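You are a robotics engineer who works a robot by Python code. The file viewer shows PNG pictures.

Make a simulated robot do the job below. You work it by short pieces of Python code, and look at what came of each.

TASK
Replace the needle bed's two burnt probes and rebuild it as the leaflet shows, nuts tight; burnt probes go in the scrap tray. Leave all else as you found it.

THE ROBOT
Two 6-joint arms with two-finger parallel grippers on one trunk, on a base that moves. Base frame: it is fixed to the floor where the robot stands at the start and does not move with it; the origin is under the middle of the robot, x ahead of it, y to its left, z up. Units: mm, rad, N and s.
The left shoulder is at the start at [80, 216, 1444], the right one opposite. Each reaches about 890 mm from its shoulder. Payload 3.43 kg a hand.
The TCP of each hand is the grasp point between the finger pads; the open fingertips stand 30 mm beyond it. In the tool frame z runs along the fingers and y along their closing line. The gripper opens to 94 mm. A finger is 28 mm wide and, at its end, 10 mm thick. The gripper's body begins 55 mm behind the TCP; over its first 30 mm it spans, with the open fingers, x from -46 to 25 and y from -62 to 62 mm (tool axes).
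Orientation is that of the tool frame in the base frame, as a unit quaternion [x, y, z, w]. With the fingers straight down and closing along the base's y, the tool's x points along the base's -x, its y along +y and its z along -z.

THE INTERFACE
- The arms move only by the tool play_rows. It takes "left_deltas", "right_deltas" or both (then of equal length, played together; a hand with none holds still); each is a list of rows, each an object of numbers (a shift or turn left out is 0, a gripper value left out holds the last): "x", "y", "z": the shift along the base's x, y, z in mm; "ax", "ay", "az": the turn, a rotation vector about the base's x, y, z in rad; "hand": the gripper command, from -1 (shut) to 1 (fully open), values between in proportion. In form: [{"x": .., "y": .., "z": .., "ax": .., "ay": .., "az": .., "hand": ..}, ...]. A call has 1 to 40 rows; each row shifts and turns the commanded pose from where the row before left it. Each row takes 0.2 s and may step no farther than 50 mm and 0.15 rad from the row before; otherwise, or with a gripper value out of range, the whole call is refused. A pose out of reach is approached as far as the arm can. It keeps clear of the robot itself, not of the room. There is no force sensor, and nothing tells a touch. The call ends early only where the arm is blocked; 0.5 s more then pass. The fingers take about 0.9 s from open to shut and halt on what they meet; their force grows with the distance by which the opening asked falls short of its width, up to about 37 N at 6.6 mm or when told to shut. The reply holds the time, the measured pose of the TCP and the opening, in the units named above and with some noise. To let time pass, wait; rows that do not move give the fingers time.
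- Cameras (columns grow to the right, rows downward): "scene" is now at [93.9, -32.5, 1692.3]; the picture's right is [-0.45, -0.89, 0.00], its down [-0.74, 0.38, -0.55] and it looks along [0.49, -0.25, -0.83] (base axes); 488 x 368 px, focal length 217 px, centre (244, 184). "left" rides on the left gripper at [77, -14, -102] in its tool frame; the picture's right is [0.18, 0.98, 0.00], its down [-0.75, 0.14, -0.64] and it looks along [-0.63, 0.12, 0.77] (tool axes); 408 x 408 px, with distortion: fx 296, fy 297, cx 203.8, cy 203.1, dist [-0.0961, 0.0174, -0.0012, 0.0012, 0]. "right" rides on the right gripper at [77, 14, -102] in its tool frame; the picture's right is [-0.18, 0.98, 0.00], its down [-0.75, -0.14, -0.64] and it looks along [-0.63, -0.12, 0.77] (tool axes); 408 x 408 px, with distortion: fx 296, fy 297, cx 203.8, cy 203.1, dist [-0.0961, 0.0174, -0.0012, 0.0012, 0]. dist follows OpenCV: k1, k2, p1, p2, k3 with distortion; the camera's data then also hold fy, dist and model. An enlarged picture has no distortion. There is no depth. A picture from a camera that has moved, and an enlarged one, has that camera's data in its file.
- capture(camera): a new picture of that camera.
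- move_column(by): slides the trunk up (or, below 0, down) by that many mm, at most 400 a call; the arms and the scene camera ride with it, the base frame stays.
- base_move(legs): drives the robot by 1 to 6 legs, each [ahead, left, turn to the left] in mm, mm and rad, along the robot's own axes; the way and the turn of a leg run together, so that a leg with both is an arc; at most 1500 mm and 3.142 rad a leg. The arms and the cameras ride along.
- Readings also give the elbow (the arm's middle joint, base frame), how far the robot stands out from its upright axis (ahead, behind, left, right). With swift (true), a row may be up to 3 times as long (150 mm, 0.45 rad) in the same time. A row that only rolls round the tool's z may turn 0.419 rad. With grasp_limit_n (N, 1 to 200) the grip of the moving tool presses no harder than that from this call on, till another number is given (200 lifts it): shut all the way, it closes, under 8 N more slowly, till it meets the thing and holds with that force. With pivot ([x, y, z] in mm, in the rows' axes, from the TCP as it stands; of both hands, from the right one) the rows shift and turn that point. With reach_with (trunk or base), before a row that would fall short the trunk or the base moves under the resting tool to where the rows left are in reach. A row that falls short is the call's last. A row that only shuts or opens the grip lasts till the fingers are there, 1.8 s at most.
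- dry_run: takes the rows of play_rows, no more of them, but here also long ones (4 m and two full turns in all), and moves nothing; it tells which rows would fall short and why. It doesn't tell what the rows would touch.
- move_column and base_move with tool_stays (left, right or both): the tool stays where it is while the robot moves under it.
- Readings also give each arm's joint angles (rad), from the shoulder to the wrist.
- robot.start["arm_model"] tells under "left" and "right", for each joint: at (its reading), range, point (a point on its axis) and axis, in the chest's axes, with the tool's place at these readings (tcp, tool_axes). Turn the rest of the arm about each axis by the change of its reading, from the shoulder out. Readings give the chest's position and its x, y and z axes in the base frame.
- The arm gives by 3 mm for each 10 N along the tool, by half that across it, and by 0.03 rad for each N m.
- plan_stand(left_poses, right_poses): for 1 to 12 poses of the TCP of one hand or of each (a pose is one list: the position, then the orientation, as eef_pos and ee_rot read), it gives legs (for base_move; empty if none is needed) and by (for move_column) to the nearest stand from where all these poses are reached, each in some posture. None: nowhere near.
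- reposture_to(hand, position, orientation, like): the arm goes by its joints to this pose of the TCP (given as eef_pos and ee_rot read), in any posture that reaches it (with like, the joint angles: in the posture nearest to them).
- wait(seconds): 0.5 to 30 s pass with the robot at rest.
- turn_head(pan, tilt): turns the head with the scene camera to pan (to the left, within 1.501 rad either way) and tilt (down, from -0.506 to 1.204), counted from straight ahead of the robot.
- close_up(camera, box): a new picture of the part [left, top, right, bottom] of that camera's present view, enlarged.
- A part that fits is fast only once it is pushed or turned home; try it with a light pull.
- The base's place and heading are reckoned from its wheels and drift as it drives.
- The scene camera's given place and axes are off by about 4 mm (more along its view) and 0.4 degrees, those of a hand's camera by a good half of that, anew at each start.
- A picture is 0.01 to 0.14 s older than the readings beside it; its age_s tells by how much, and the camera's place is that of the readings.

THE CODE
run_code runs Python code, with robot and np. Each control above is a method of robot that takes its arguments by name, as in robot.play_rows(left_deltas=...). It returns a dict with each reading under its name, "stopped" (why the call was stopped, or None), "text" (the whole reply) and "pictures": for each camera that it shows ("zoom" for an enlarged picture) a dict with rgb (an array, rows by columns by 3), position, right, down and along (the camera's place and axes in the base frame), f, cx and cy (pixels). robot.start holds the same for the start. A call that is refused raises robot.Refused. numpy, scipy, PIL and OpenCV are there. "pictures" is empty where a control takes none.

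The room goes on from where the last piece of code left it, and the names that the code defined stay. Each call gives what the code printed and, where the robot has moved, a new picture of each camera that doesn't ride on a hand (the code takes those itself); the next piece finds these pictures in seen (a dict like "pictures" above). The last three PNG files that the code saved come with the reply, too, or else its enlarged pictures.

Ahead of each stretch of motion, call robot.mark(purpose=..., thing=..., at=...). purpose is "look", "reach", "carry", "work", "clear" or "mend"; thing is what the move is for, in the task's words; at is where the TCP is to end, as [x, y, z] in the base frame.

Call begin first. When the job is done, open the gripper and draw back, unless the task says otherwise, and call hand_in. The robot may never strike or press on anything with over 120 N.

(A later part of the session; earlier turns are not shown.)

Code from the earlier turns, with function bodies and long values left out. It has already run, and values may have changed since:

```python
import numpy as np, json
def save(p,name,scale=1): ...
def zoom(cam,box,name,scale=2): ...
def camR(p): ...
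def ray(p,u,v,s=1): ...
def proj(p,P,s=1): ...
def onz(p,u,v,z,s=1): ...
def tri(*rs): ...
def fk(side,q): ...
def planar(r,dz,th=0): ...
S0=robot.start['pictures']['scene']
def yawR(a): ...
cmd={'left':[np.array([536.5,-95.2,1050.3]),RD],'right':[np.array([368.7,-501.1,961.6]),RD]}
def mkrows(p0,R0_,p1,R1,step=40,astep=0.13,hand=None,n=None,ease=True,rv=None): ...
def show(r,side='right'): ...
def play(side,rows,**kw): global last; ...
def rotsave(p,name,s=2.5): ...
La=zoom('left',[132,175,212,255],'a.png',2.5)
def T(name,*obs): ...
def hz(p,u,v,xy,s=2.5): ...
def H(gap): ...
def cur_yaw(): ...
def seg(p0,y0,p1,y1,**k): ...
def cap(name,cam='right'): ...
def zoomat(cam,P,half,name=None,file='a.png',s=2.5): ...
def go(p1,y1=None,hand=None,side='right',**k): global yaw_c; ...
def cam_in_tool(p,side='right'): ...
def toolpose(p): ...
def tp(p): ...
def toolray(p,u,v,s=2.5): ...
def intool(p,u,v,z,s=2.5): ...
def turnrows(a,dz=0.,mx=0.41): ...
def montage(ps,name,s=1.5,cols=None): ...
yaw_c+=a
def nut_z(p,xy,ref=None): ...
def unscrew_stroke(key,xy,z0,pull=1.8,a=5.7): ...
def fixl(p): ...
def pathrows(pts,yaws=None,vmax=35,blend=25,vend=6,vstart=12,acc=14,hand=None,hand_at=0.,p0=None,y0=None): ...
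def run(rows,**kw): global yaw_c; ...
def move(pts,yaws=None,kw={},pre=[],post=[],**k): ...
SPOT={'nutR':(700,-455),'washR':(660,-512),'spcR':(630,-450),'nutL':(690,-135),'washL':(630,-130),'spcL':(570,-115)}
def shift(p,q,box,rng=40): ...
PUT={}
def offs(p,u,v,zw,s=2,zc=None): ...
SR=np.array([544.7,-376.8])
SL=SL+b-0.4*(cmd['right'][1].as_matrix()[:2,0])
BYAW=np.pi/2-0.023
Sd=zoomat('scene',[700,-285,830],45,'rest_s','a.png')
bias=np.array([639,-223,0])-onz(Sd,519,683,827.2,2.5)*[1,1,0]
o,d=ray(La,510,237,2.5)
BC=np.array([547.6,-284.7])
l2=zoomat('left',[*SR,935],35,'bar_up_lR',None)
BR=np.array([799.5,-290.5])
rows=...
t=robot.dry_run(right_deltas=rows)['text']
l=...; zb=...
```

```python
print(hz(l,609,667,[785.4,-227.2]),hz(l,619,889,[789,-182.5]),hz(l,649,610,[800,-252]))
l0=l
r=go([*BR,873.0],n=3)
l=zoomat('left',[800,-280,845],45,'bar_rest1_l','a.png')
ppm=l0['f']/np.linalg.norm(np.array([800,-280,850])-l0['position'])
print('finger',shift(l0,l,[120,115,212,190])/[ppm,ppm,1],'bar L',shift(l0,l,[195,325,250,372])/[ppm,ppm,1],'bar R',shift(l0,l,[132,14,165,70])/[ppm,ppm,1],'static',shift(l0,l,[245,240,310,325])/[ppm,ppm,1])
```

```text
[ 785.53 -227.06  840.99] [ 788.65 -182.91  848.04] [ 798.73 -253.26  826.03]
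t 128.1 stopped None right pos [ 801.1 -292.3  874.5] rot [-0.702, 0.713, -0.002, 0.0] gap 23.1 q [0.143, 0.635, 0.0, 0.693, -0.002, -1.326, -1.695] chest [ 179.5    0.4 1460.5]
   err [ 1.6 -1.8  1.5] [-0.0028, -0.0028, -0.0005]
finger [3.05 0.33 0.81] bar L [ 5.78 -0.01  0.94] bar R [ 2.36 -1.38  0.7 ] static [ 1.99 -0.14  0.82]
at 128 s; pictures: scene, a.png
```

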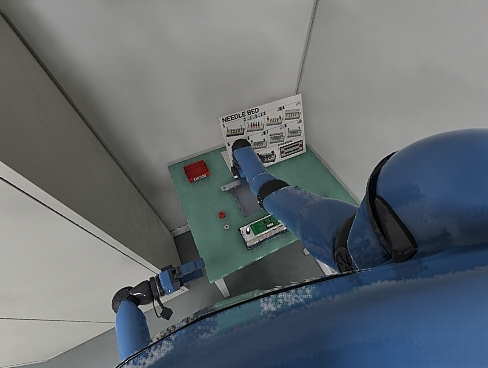

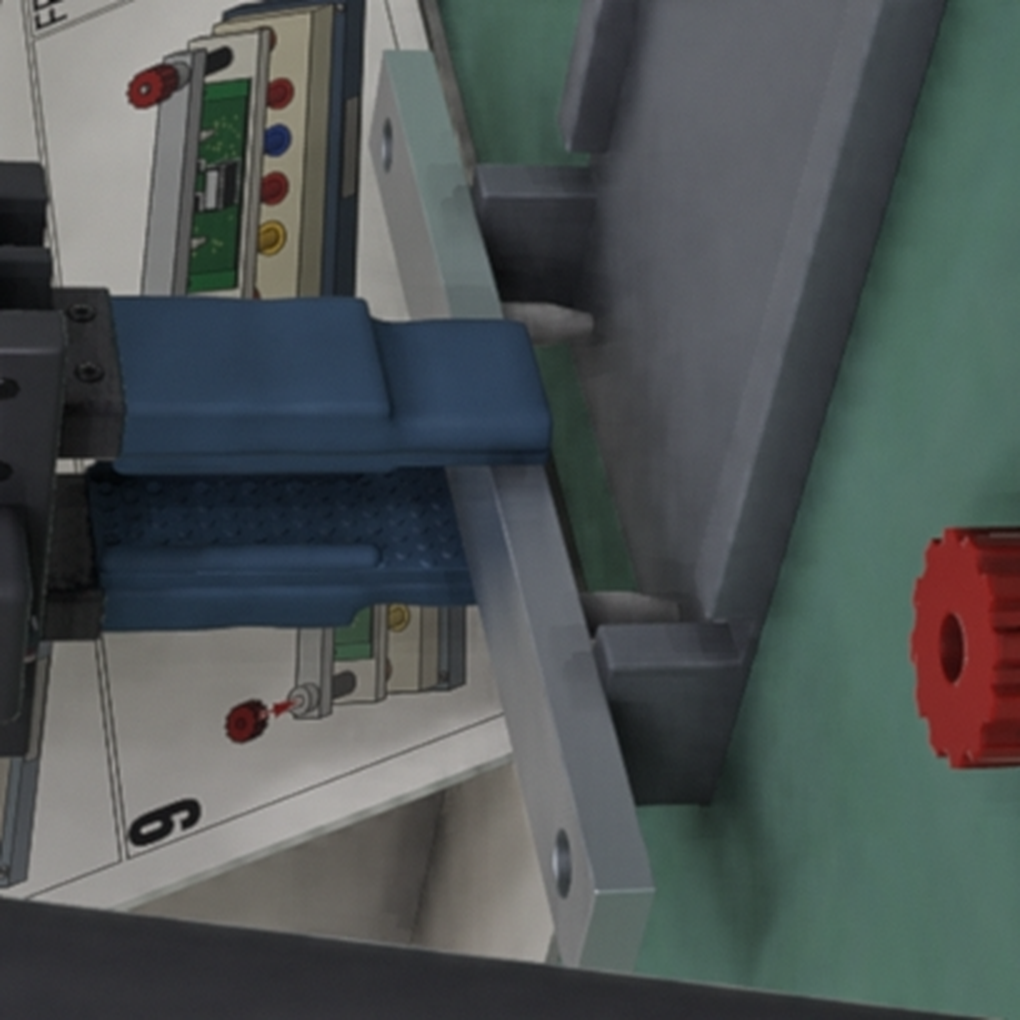

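```python
r=go([*BR,871.3],n=1)
l1=zoomat('left',[800,-280,845],45,'bar_rest2_l',None); zb=zoomat('right',[*BR,850],130,'bar_rest2',None)
print('bar L',shift(l,l1,[212,325,262,372])/[ppm,ppm,1],'nut',shift(l,l1,[360,205,400,310],8)/[ppm,ppm,1])
robot.mark(purpose='clear',thing='bar',at=[*BR,905])
r=run([dict(hand=H(36))])
l2=zoomat('left',[800,-280,845],45,'bar_rest3_l',None)
PUT['bar']=dict(cmd=cmd['right'][0].copy(),yaw=yaw_c,pic=zoomat('right',[*BR,850],130,None,None))
print('bar L on release',shift(l1,l2,[212,325,262,372])/[ppm,ppm,1])
montage([l1,l2],'a.png',2); save(PUT['bar']['pic'],'b.png',2)
```

```text
t 128.5 stopped None right pos [ 801.1 -292.3  874.5] rot [-0.702, 0.713, -0.002, 0.001] gap 23.1 q [0.143, 0.639, 0.0, 0.686, -0.002, -1.323, -1.695] chest [ 179.     0.6 1460.6]
   err [ 1.6 -1.8  3.2] [-0.0014, -0.0042, -0.0005]
bar L [0.15 0.06 0.98] nut [0.14 0.19 0.98]
t 129.2 stopped None right pos [ 801.2 -291.4  870.5] rot [-0.702, 0.713, -0.002, 0.0] gap 36.4 q [0.143, 0.641, 0.0, 0.677, -0.002, -1.314, -1.695] chest [ 181.3    0.1 1460.2]
   err [ 1.7 -0.9 -0.8] [-0.0028, -0.0028, -0.0005]
bar L on release [-0.61 -0.44  0.98]
at 129 s; pictures: scene, a.png, b.png
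```

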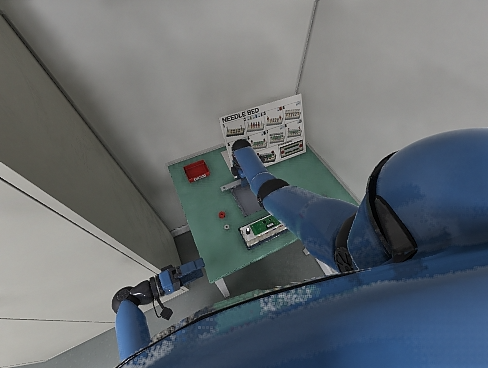

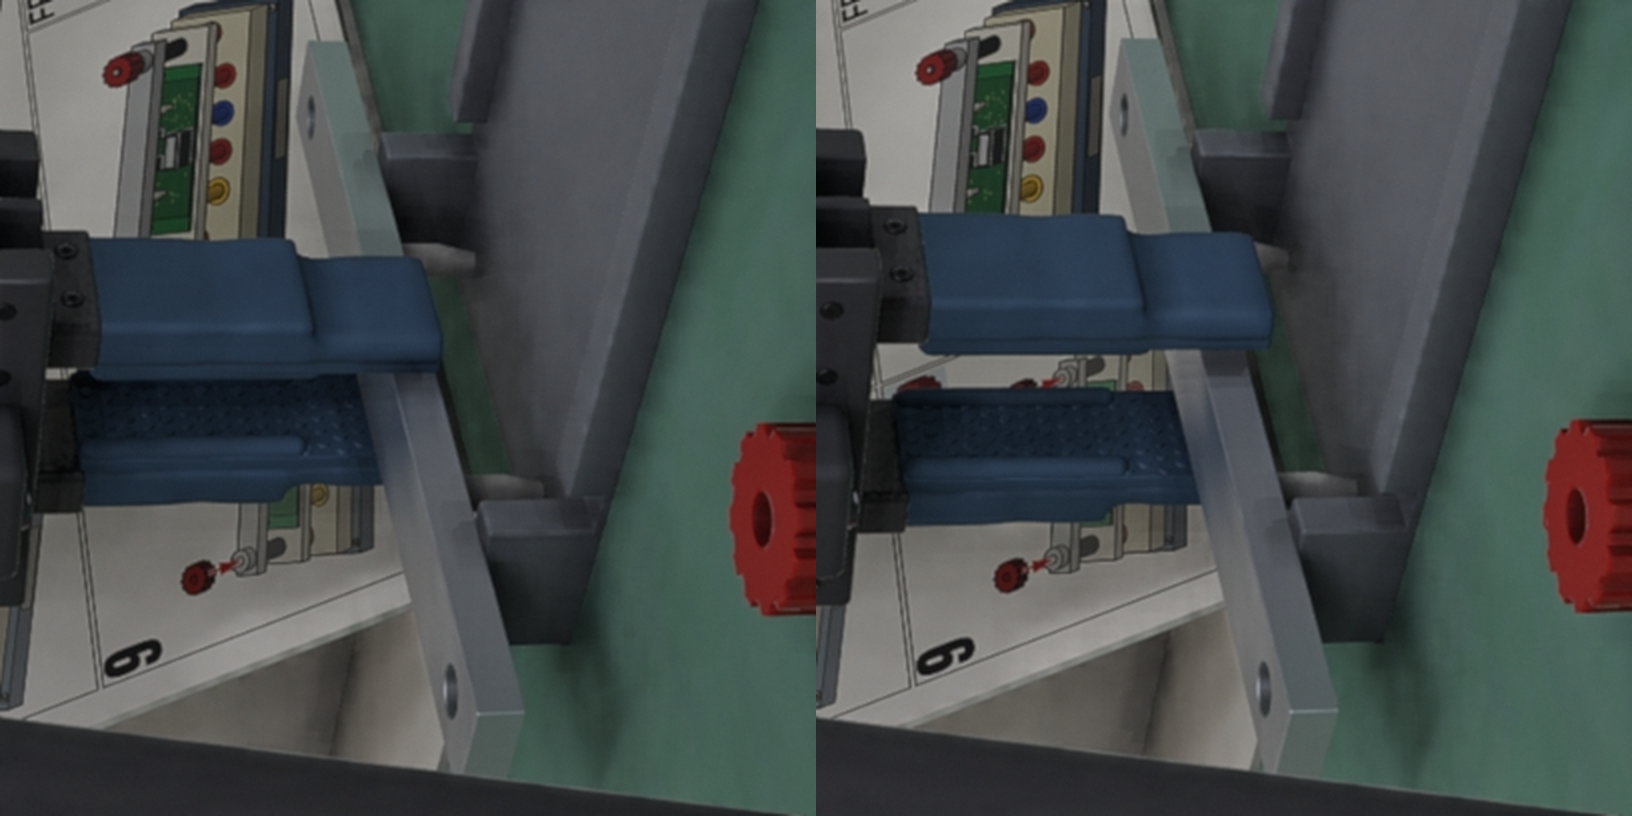

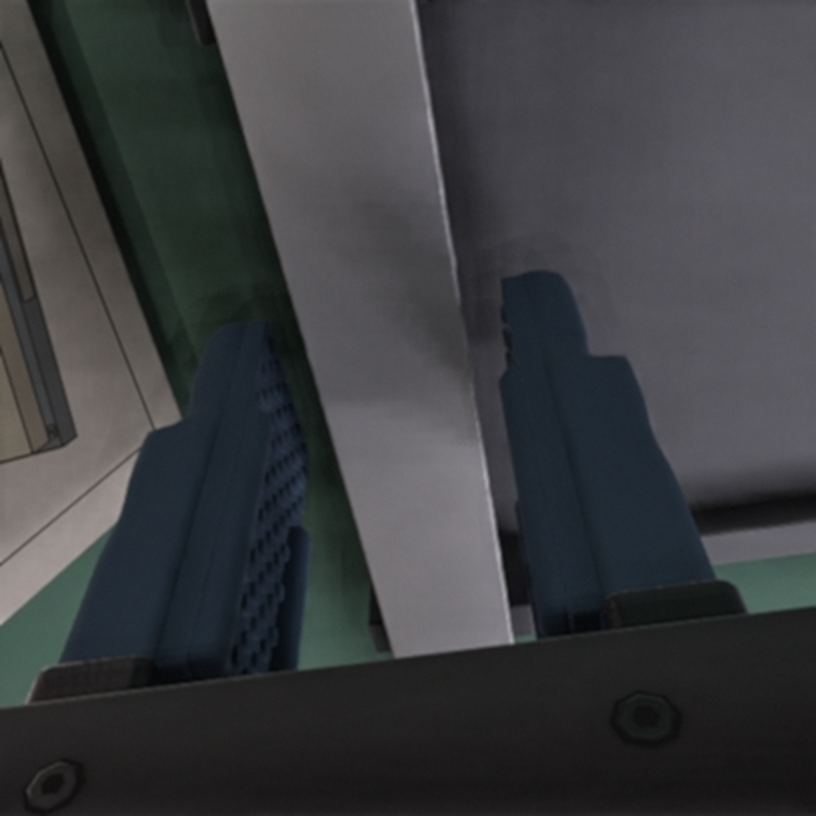

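```python
SL=np.array([549.2,-192.5])
robot.mark(purpose='reach',thing='left black spacer',at=[*SL,916])
r=move([[*BR,915],[640,-228,979],[*SL,979],[*SL,916]],[yaw_c,BYAW,BYAW,BYAW],blend=[20,40,12],vend=4)
l=zoomat('left',[*SL,905],50,'sL_l',None); z=zoomat('right',[*SL,905],80,'sL',None)
montage([l,z],'a.png',2)
```

```text
t 132.5 stopped None right pos [ 550.  -194.5  916.5] rot [-0.698, 0.716, 0.0, 0.0] gap 36.4 q [-0.068, -0.18, 0.0, 1.944, 0.0, -1.763, -1.473] chest [ 179.2   -1.6 1460.9]
   err [ 0.8 -2.   0.5] [0.0, 0.0, -0.0025]
at 132 s; pictures: scene, a.png
```

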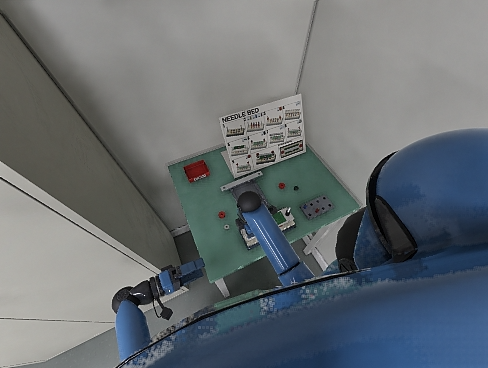

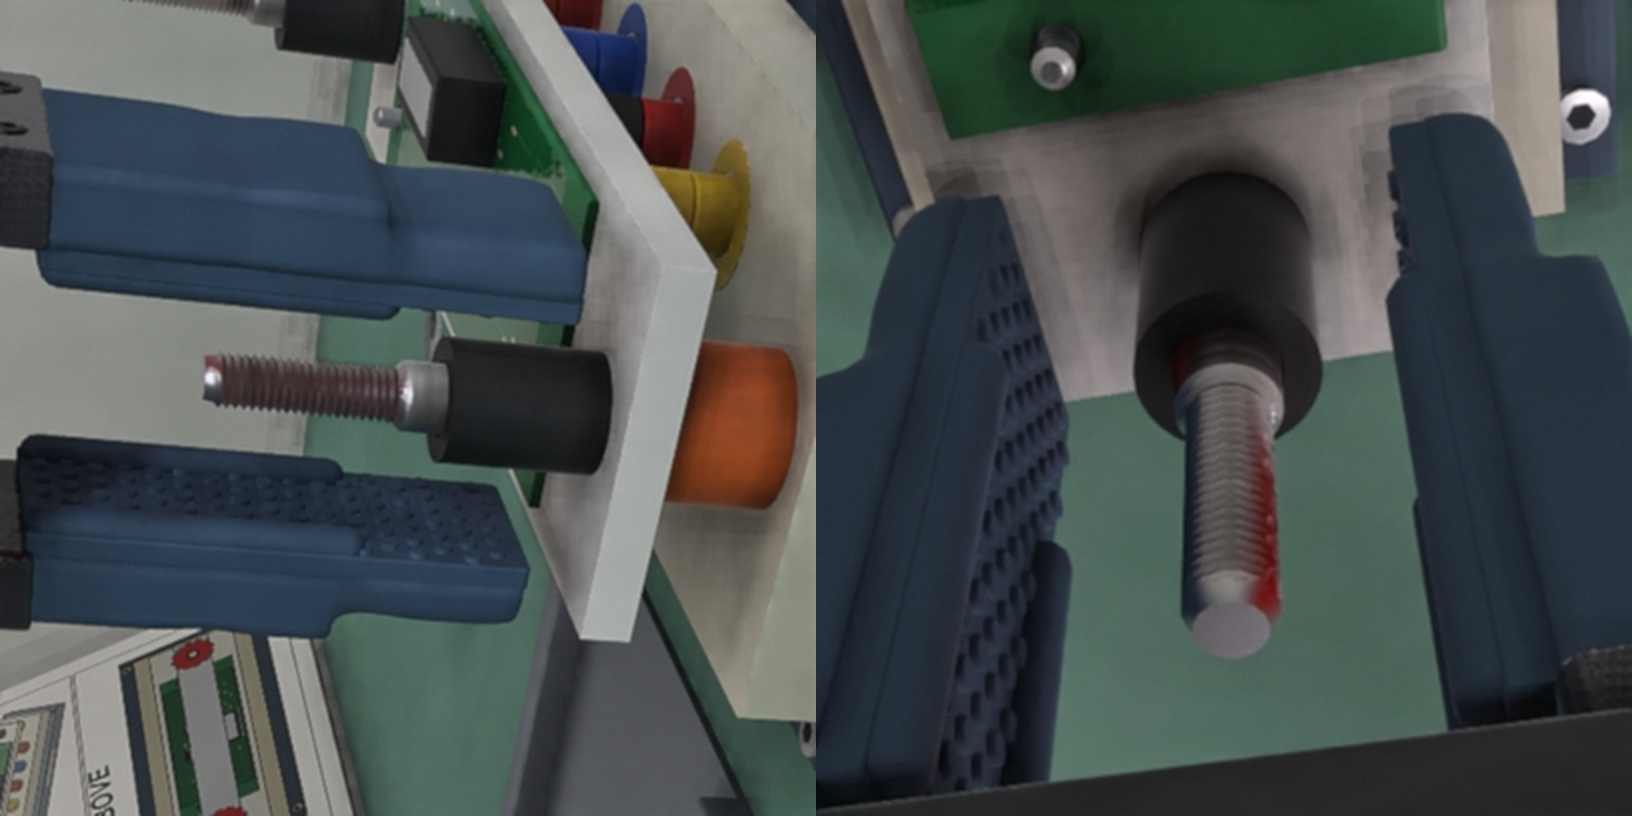

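```python
print('stud',offs(z,416,629,935.2),'spacer',offs(z,412,371,899.8))
q,b=offs(z,412,371,899.8)
pre=[]
if np.linalg.norm(b)>0.6: pre=[dict(x=float(b[0]),y=float(b[1])),dict()]
r=run(pre+[dict(hand=-1)])
z1=zoomat('right',[*SL,905],80,'sL_g',None)
x,y=SPOT['spcL']
robot.mark(purpose='carry',thing='left black spacer to the table',at=[x,y,858])
r=move([[*cmd['right'][0][:2],981]],vmax=16,vstart=4,acc=5,vend=10)
l=zoomat('left',[*SL,940],40,'sL_up_l',None); z=zoomat('right',[*SL,945],70,'sL_up',None)
montage([z1,l,z],'a.png',1.5)
```

```text
stud (array([0.4 , 1.27]), array([-1.28, -0.37])) spacer (array([0.01, 1.07]), array([-1.07,  0.01]))
t 133.6 stopped None right pos [ 548.7 -194.2  916.7] rot [-0.698, 0.716, 0.0, 0.001] gap 16.7 q [-0.07, -0.185, 0.0, 1.946, 0.0, -1.759, -1.473] chest [ 179.4   -1.6 1460.9]
   err [ 0.57 -1.71  0.7 ] [0.0014, -0.0014, -0.0025]
t 135.3 stopped None right pos [ 546.4 -194.4  979.6] rot [-0.698, 0.716, 0.0, 0.001] gap 16.7 q [-0.072, -0.157, 0.0, 2.126, 0.0, -1.967, -1.471] chest [ 179.    -1.5 1460.9]
   err [-1.73 -1.91 -1.4 ] [0.0014, -0.0014, -0.0025]
at 135 s; pictures: scene, a.png
```

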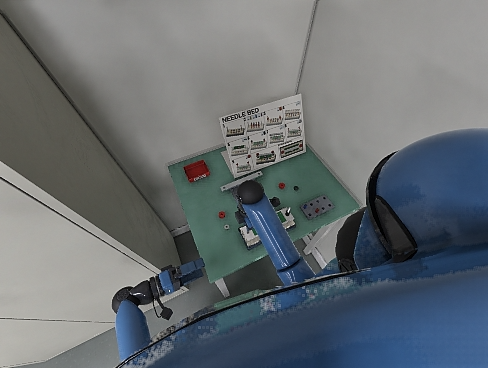

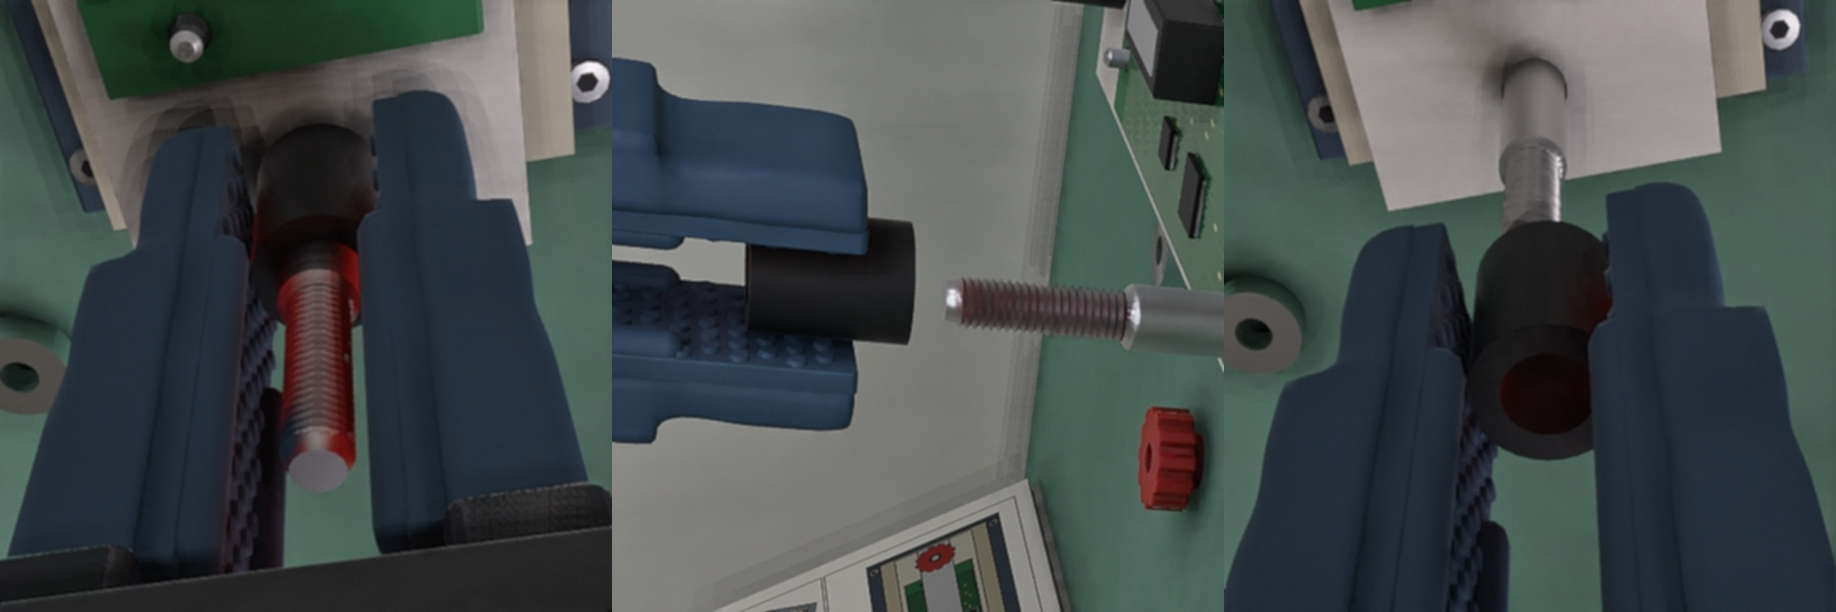

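```python
SPOT['spcL']=(635,-72); x,y=SPOT['spcL']
robot.mark(purpose='carry',thing='left black spacer to the table',at=[x,y,857.5])
r=move([[600,-125,981],[x,y,915],[x,y,857.5]],blend=30,vend=3,post=[dict(),dict(hand=H(36))])
PUT['spcL']=dict(cmd=cmd['right'][0].copy(),yaw=yaw_c,pic=zoomat('right',[x,y,835],70,None,None))
robot.mark(purpose='reach',thing='right black spacer',at=[*SR,916])
r=move([[x,y,915],[620,-170,979],[560,-360,979],[*SR,979],[*SR,916]],blend=[25,40,15,10],vend=4)
l=zoomat('left',[*SR,905],40,'sR_l',None); z=zoomat('right',[*SR,905],80,'sR',None)
montage([l,z],'a.png',2); save(PUT['spcL']['pic'],'b.png',1.5)
```

```text
t 138.4 stopped None right pos [634.2 -73.  856.3] rot [-0.698, 0.716, 0.0, 0.0] gap 35.9 q [-0.361, 0.129, 0.0, 1.417, 0.0, -1.546, -1.182] chest [ 178.7   -1.5 1459.8]
   err [-0.8 -1.  -1.2] [0.0, 0.0, -0.0025]
t 142.0 stopped None right pos [ 544.1 -378.7  914.4] rot [-0.698, 0.716, 0.002, 0.0] gap 35.9 q [0.524, -0.079, 0.0, 1.834, 0.0, -1.758, -2.066] chest [ 179.2   -1.7 1459.8]
   err [-0.6 -1.9 -1.6] [0.0029, 0.0028, -0.0025]
at 142 s; pictures: scene, a.png, b.png
```

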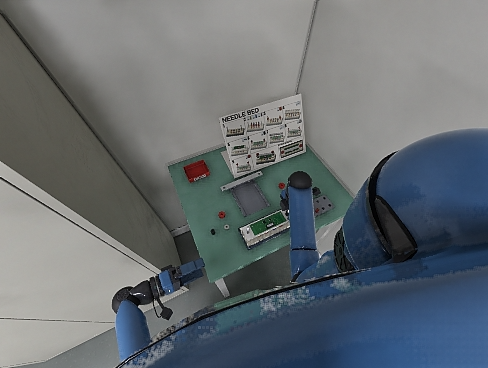

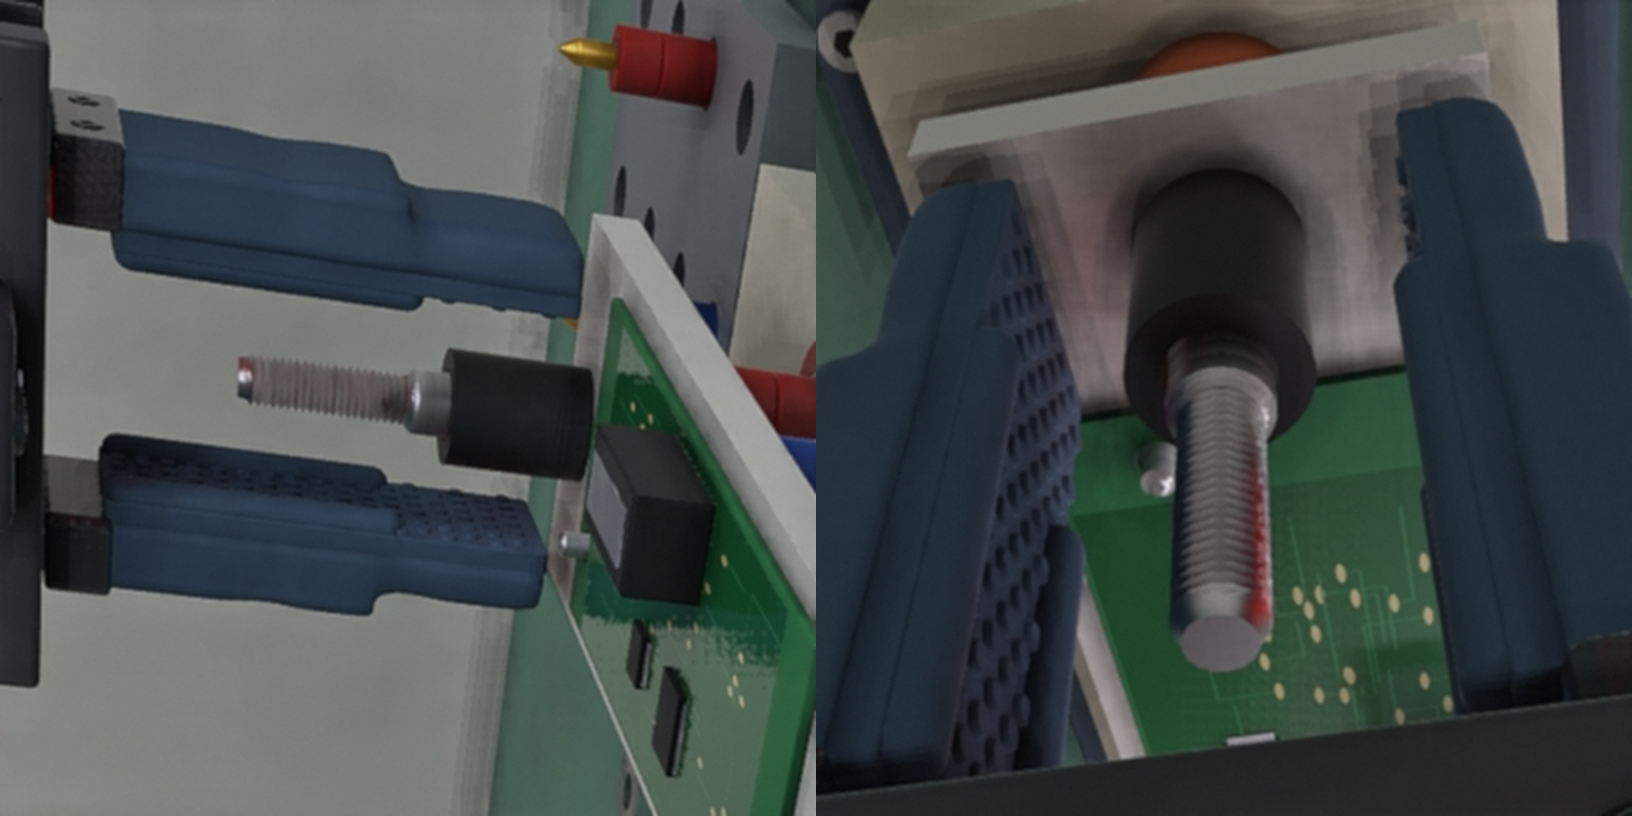

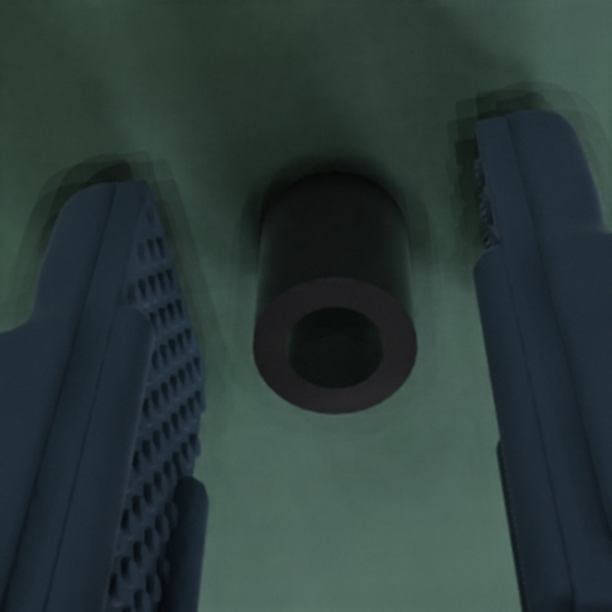

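```python
print('stud',offs(z,405,643,935.2),'spacer',offs(z,404,374,899.8))
print('tips',hz(l,580,312,[526.8,-363],2)[2],hz(l,543,552,[562.6,-363],2)[2],'stud top',hz(l,238,378,SR,2)[2])
```

```text
stud (array([-2.28, -0.85]), array([0.9 , 2.26])) spacer (array([-1.69, -0.97]), array([1.01, 1.67]))
tips 882.5565787960336 883.6103544712582 stud top 935.9167648635615
at 142 s; pictures: none, as the robot has not moved
```

```python
r=run([dict(x=1.0,y=0.8),dict(),dict(hand=-1)])
z1=zoomat('right',[*SR,905],80,'sR_g',None)
x,y=SPOT['spcR']
robot.mark(purpose='carry',thing='right black spacer to the table',at=[x,y,857])
r=move([[*cmd['right'][0][:2],982]],vmax=16,vstart=4,acc=5,vend=10)
l=zoomat('left',[*SR,940],35,'sR_up_l',None); z=zoomat('right',[*SR,945],70,'sR_up',None)
montage([z1,l,z],'a.png',1.5)
```

```text
t 143.1 stopped None right pos [ 545.4 -376.8  915.1] rot [-0.698, 0.716, 0.0, 0.0] gap 16.9 q [0.52, -0.077, 0.0, 1.84, 0.0, -1.763, -2.063] chest [ 179.6    0.5 1462.5]
   err [-0.3 -0.8 -0.9] [0.0, 0.0, -0.0025]
t 144.7 stopped None right pos [ 544.7 -375.4  980.4] rot [-0.698, 0.716, 0.0, 0.0] gap 16.9 q [0.517, -0.044, 0.0, 2.018, 0.0, -1.972, -2.059] chest [ 179.6    0.6 1462.5]
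   err [-1.   0.6 -1.6] [0.0, 0.0, -0.0025]
at 145 s; pictures: scene, a.png
```

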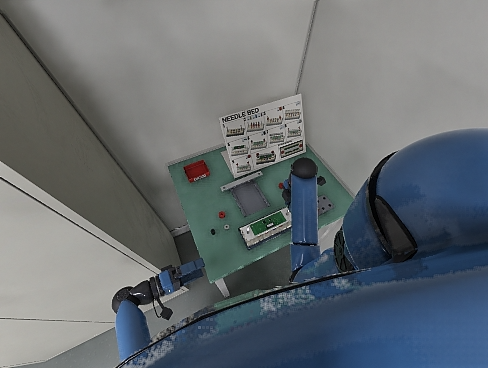

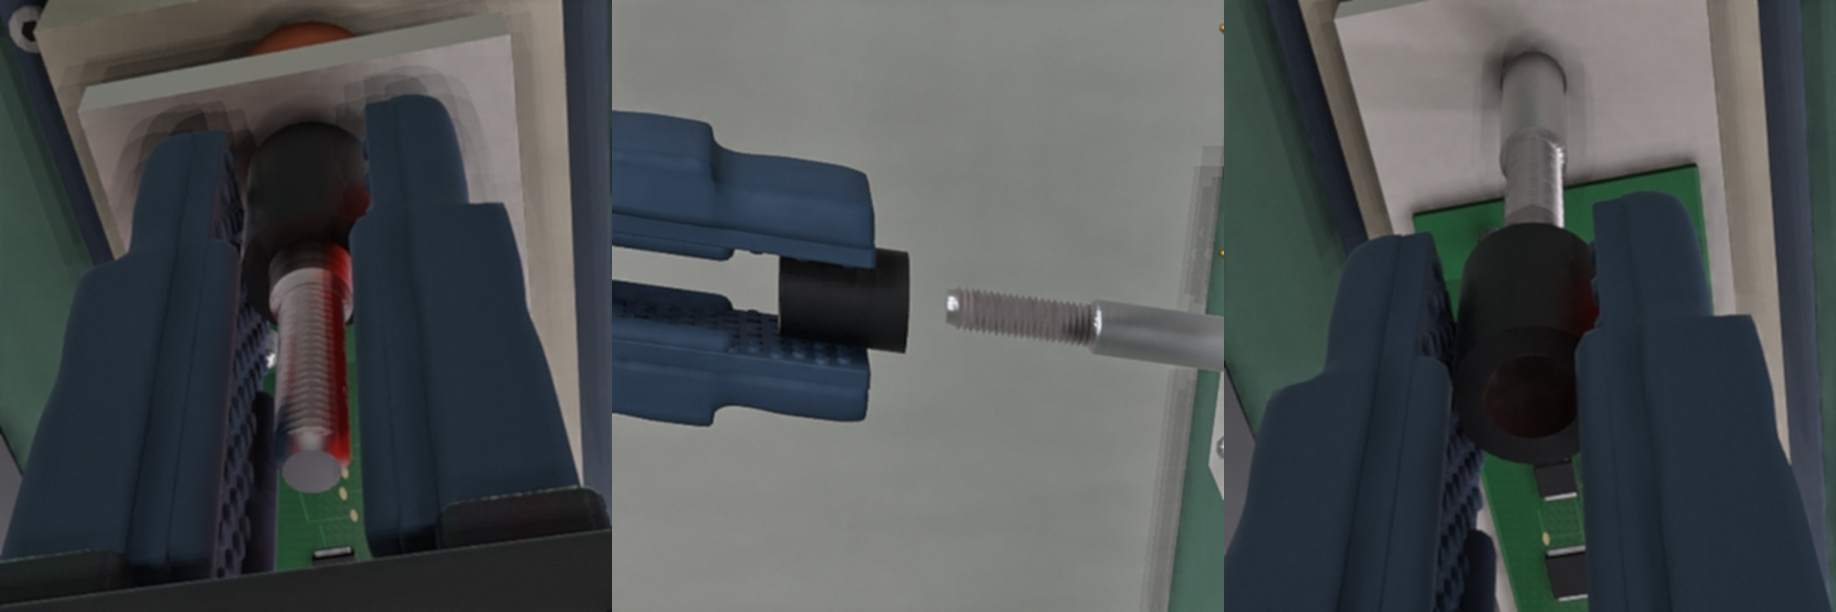

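```python
r=move([[590,-420,982],[x,y,920],[x,y,856.7]],blend=30,vend=3,post=[dict(),dict(hand=H(36))])
PUT['spcR']=dict(cmd=cmd['right'][0].copy(),yaw=yaw_c,pic=zoomat('right',[x,y,835],70,None,None))
robot.mark(purpose='reach',thing='plate with the board',at=[*BC,899])
r=move([[x,y,915],[625,-370,975],[560,-292,975],[*BC,955],[*BC,930]],blend=[25,35,15,10],vend=6,hand=H(76),hand_at=0.3)
z=zoomat('right',[*BC,876],130,'plate_above','a.png'); save(PUT['spcR']['pic'],'b.png',1.5)
s=zoomat('scene',[600,-300,850],60,None,'c.png',2)
```

```text
t 147.6 stopped None right pos [ 630.3 -450.   856. ] rot [-0.698, 0.716, 0.002, 0.0] gap 35.9 q [0.571, 0.244, 0.0, 1.264, 0.0, -1.511, -2.114] chest [ 179.8    0.4 1462.5]
   err [ 0.3  0.  -0.7] [0.0029, 0.0028, -0.0025]
t 150.3 stopped None right pos [ 547.3 -284.   929.1] rot [-0.698, 0.716, -0.001, 0.0] gap 75.8 q [0.239, -0.164, 0.0, 1.967, -0.002, -1.801, -1.782] chest [ 179.7    0.6 1462.5]
   err [-0.3  0.7 -0.9] [-0.0014, -0.0014, -0.0025]
at 150 s; pictures: scene, a.png, b.png, c.png
```

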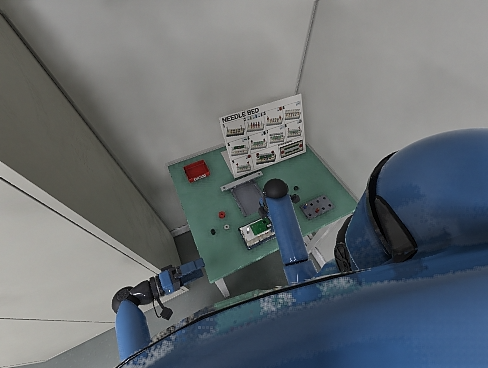

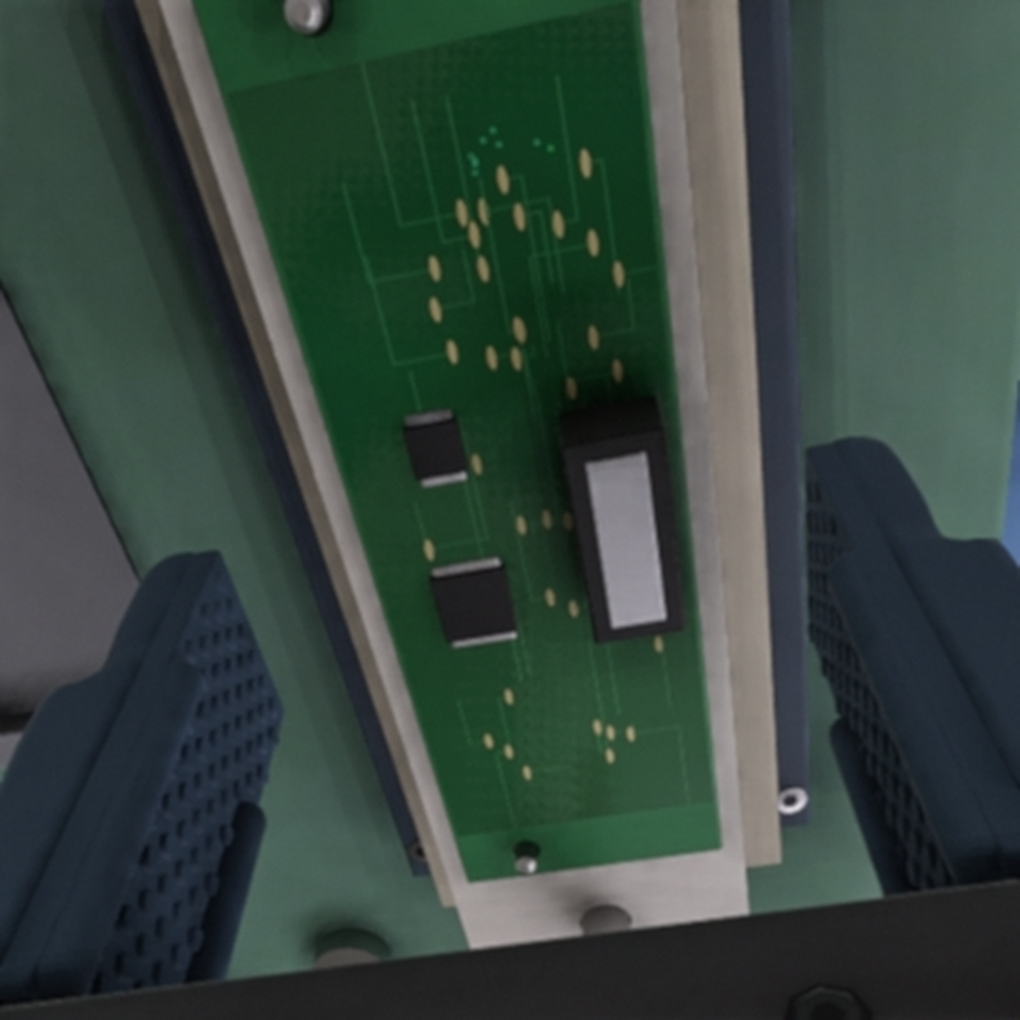

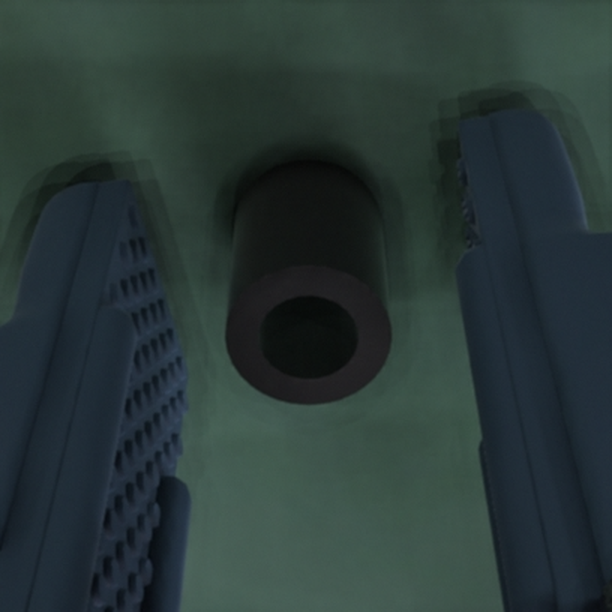

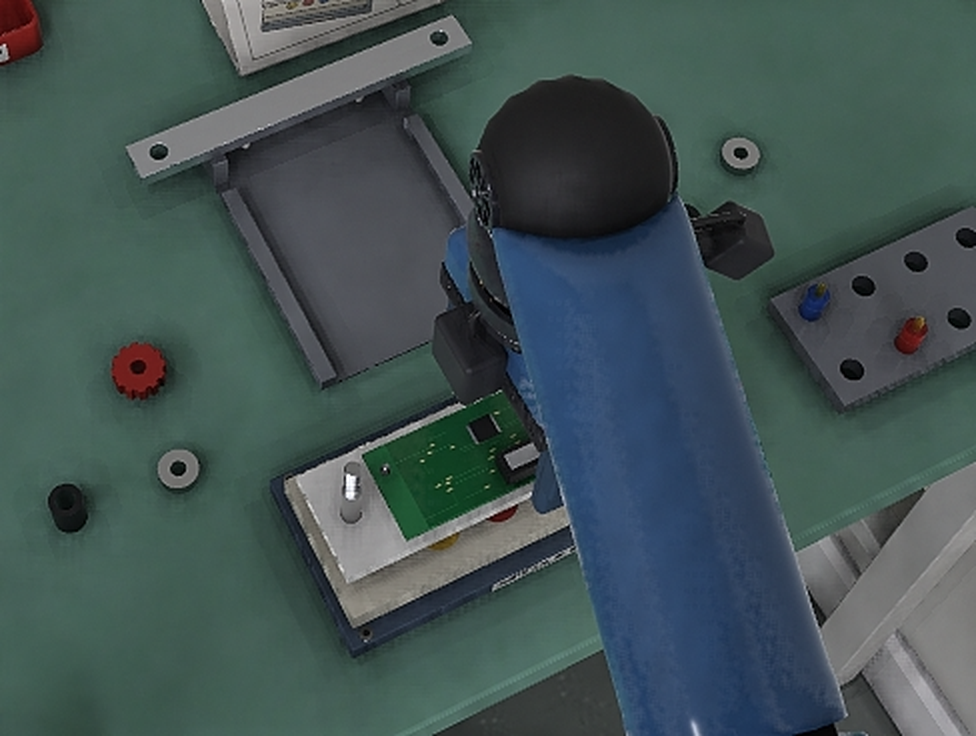

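```python
def edges(p,pts,zw,s=2.5):
    E=[offs(p,*q,zw,s)[0] for q in pts]; o=[]
    for a,b in ((0,1),(2,3)):
        d=E[a]-E[b]; o.append((np.arctan(d[1]/d[0]),E[a][1]-E[a][0]*d[1]/d[0]))
    o=np.array(o); print('angles',np.round(o[:,0],4).tolist(),'y',o[:,1],'mid',o[:,1].mean()); return o.mean(0)
a,m=edges(z,[(158,0),(470,947),(677,0),(749,912)],876.5)
edges(z,[(190,0),(469,882),(638,0),(720,848)],878.3)
print('stud foot',offs(z,606,920,876.5,2.5),'pins',offs(z,306,15,884,2.5),offs(z,526,864,884,2.5))
PC=BC+np.array([-m,0]); print(PC)
r=move([[*PC,899]],vmax=14,vstart=8,vend=3,post=[dict(),dict(hand=-1)])
zb=zoomat('right',[*PC,876],130,'plate_g','a.png'); l=zoomat('left',[547,-240,885],60,'plate_g_l','b.png')
```

```text
angles [-0.003, -0.0004] y [-28.82  29.33] mid 0.25235637071255645
angles [-0.0055, 0.0007] y [-24.58  24.75] mid 0.08508384205826758
stud foot (array([-90.24,   0.52]), array([ 1.55, 90.23])) pins (array([ 67.21, -11.51]), array([  9.97, -67.45])) (array([-64.42, -11.34]), array([12.82, 64.15]))
[ 547.35 -284.7 ]
t 152.5 stopped None right pos [ 547.1 -285.4  898.1] rot [-0.699, 0.715, 0.0, 0.0] gap 57.6 q [0.239, -0.168, 0.0, 1.874, -0.002, -1.705, -1.782] chest [ 179.7    0.5 1462.5]
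   err [-0.25 -0.7  -0.9 ] [0.0, 0.0, 0.0004]
at 153 s; pictures: scene, a.png, b.png
```

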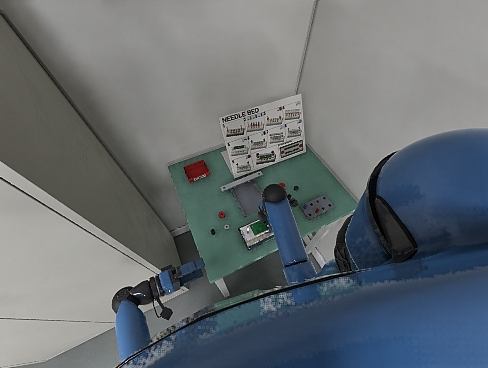

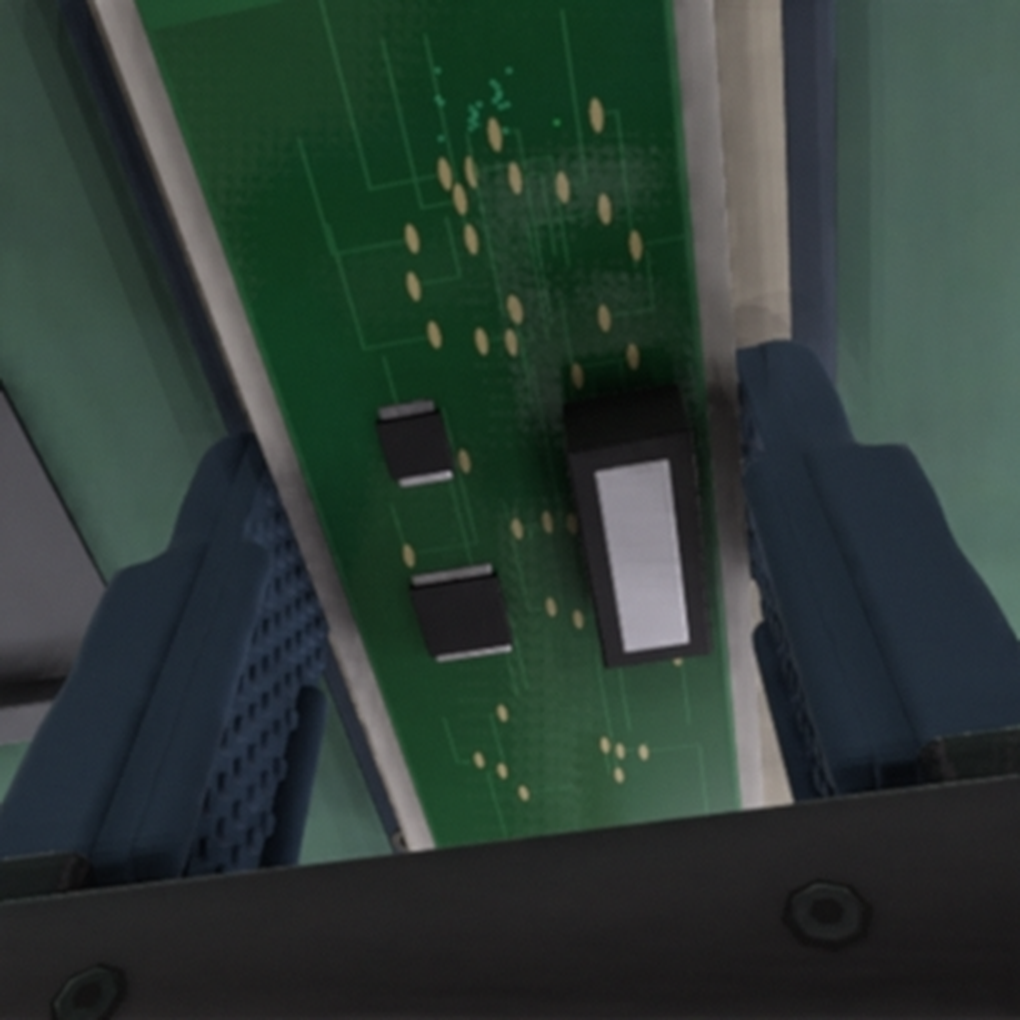

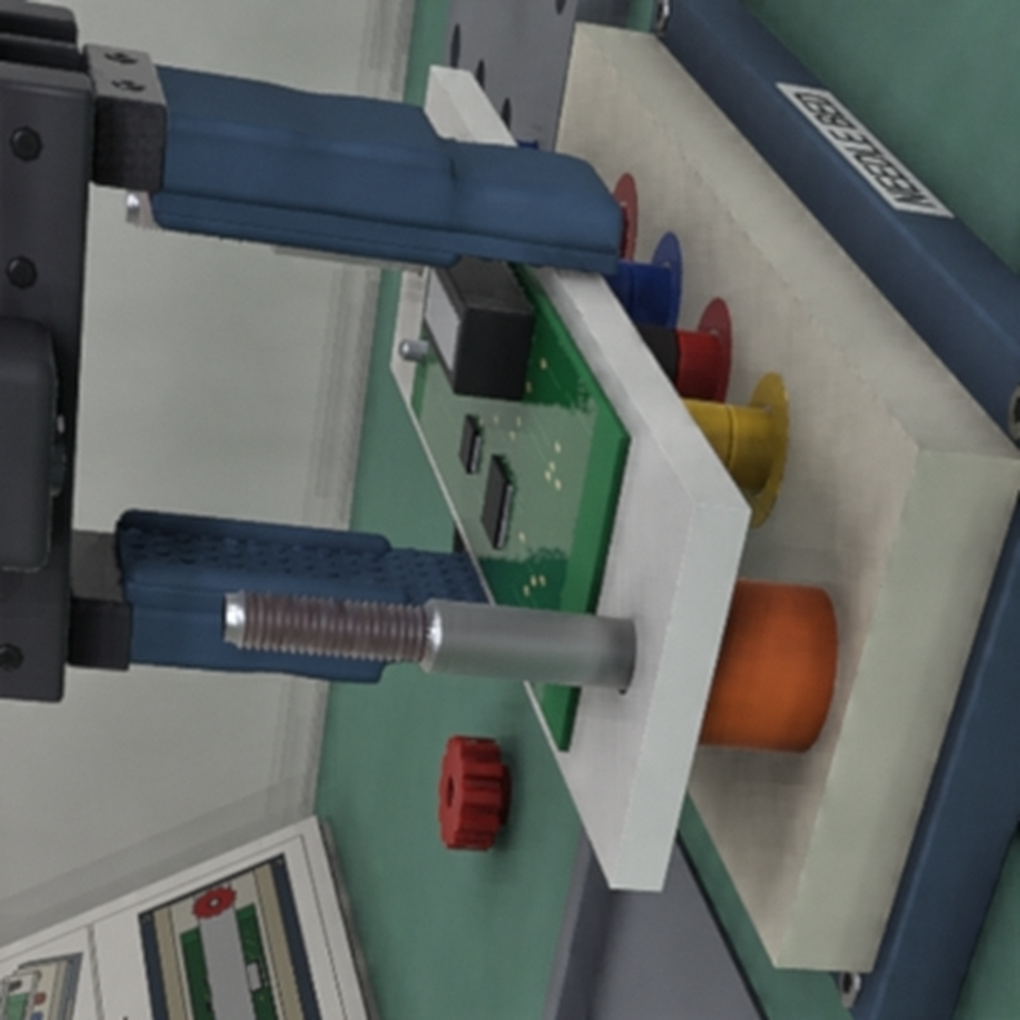

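```python
PR=np.array([690,-289.])
robot.mark(purpose='carry',thing='plate with the board to the rest',at=[*PR,858])
r=move([[*PC,919]],vmax=7,vstart=3,acc=3,vend=6)
zb2=zoomat('right',[*PC,896],130,'plate_g2',None); l=zoomat('left',[547,-240,885],60,'plate_g2_l','b.png')
print(shift(zb,zb2,[150,30,280,280]))
```

```text
t 153.7 stopped None right pos [ 547.5 -284.7  919.8] rot [-0.699, 0.715, 0.0, 0.0] gap 57.6 q [0.239, -0.164, 0.0, 1.939, -0.002, -1.773, -1.784] chest [ 179.6    0.5 1462.5]
   err [0.15 0.   0.8 ] [0.0, 0.0, 0.0004]
[ 0.08 -0.04  0.98]
at 154 s; pictures: scene, b.png
```

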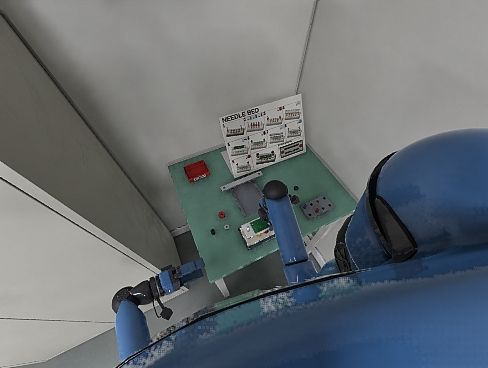

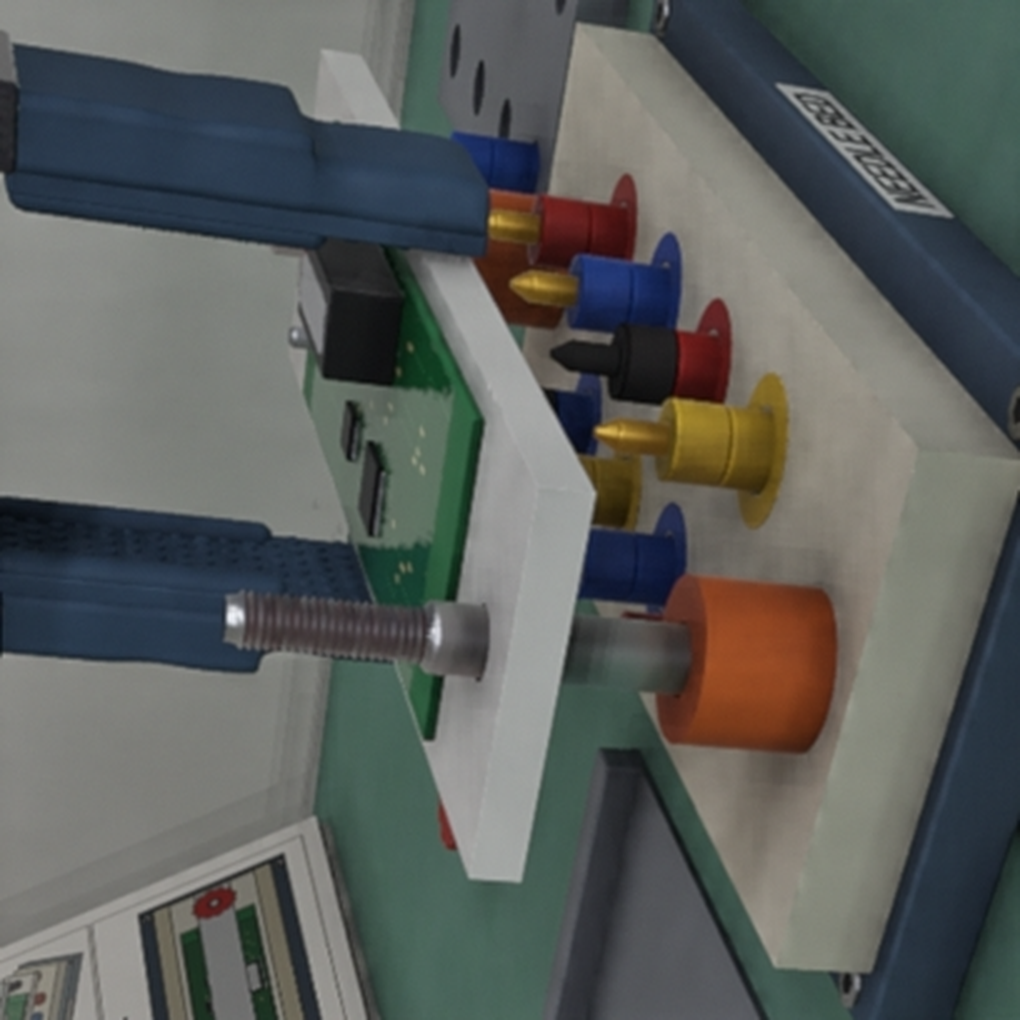

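```python
r=move([[*PC,971]],vmax=12,vstart=5,acc=4,vend=8)
zb2=zoomat('right',[*PC,940],130,'plate_up',None); print(shift(zb,zb2,[150,60,280,280]))
l=zoomat('left',[*SL,935],35,'plate_up_lL',None); l2=zoomat('left',[*SR,935],35,'plate_up_lR',None)
s=zoomat('scene',[547,-200,935],41,'plate_up_s','c.png')
montage([l,l2],'a.png',2)
lp=zoomat('left',[547,-285,862],45,'probes_l0','b.png')
```

```text
t 155.4 stopped None right pos [ 547.4 -286.1  969.9] rot [-0.699, 0.716, 0.0, 0.0] gap 57.6 q [0.243, -0.141, 0.0, 2.077, -0.002, -1.936, -1.787] chest [ 179.8    0.5 1462.5]
   err [ 0.05 -1.4  -1.1 ] [0.0, 0.0, -0.001]
[-0.04  0.02  0.99]
at 155 s; pictures: scene, c.png, a.png, b.png
```

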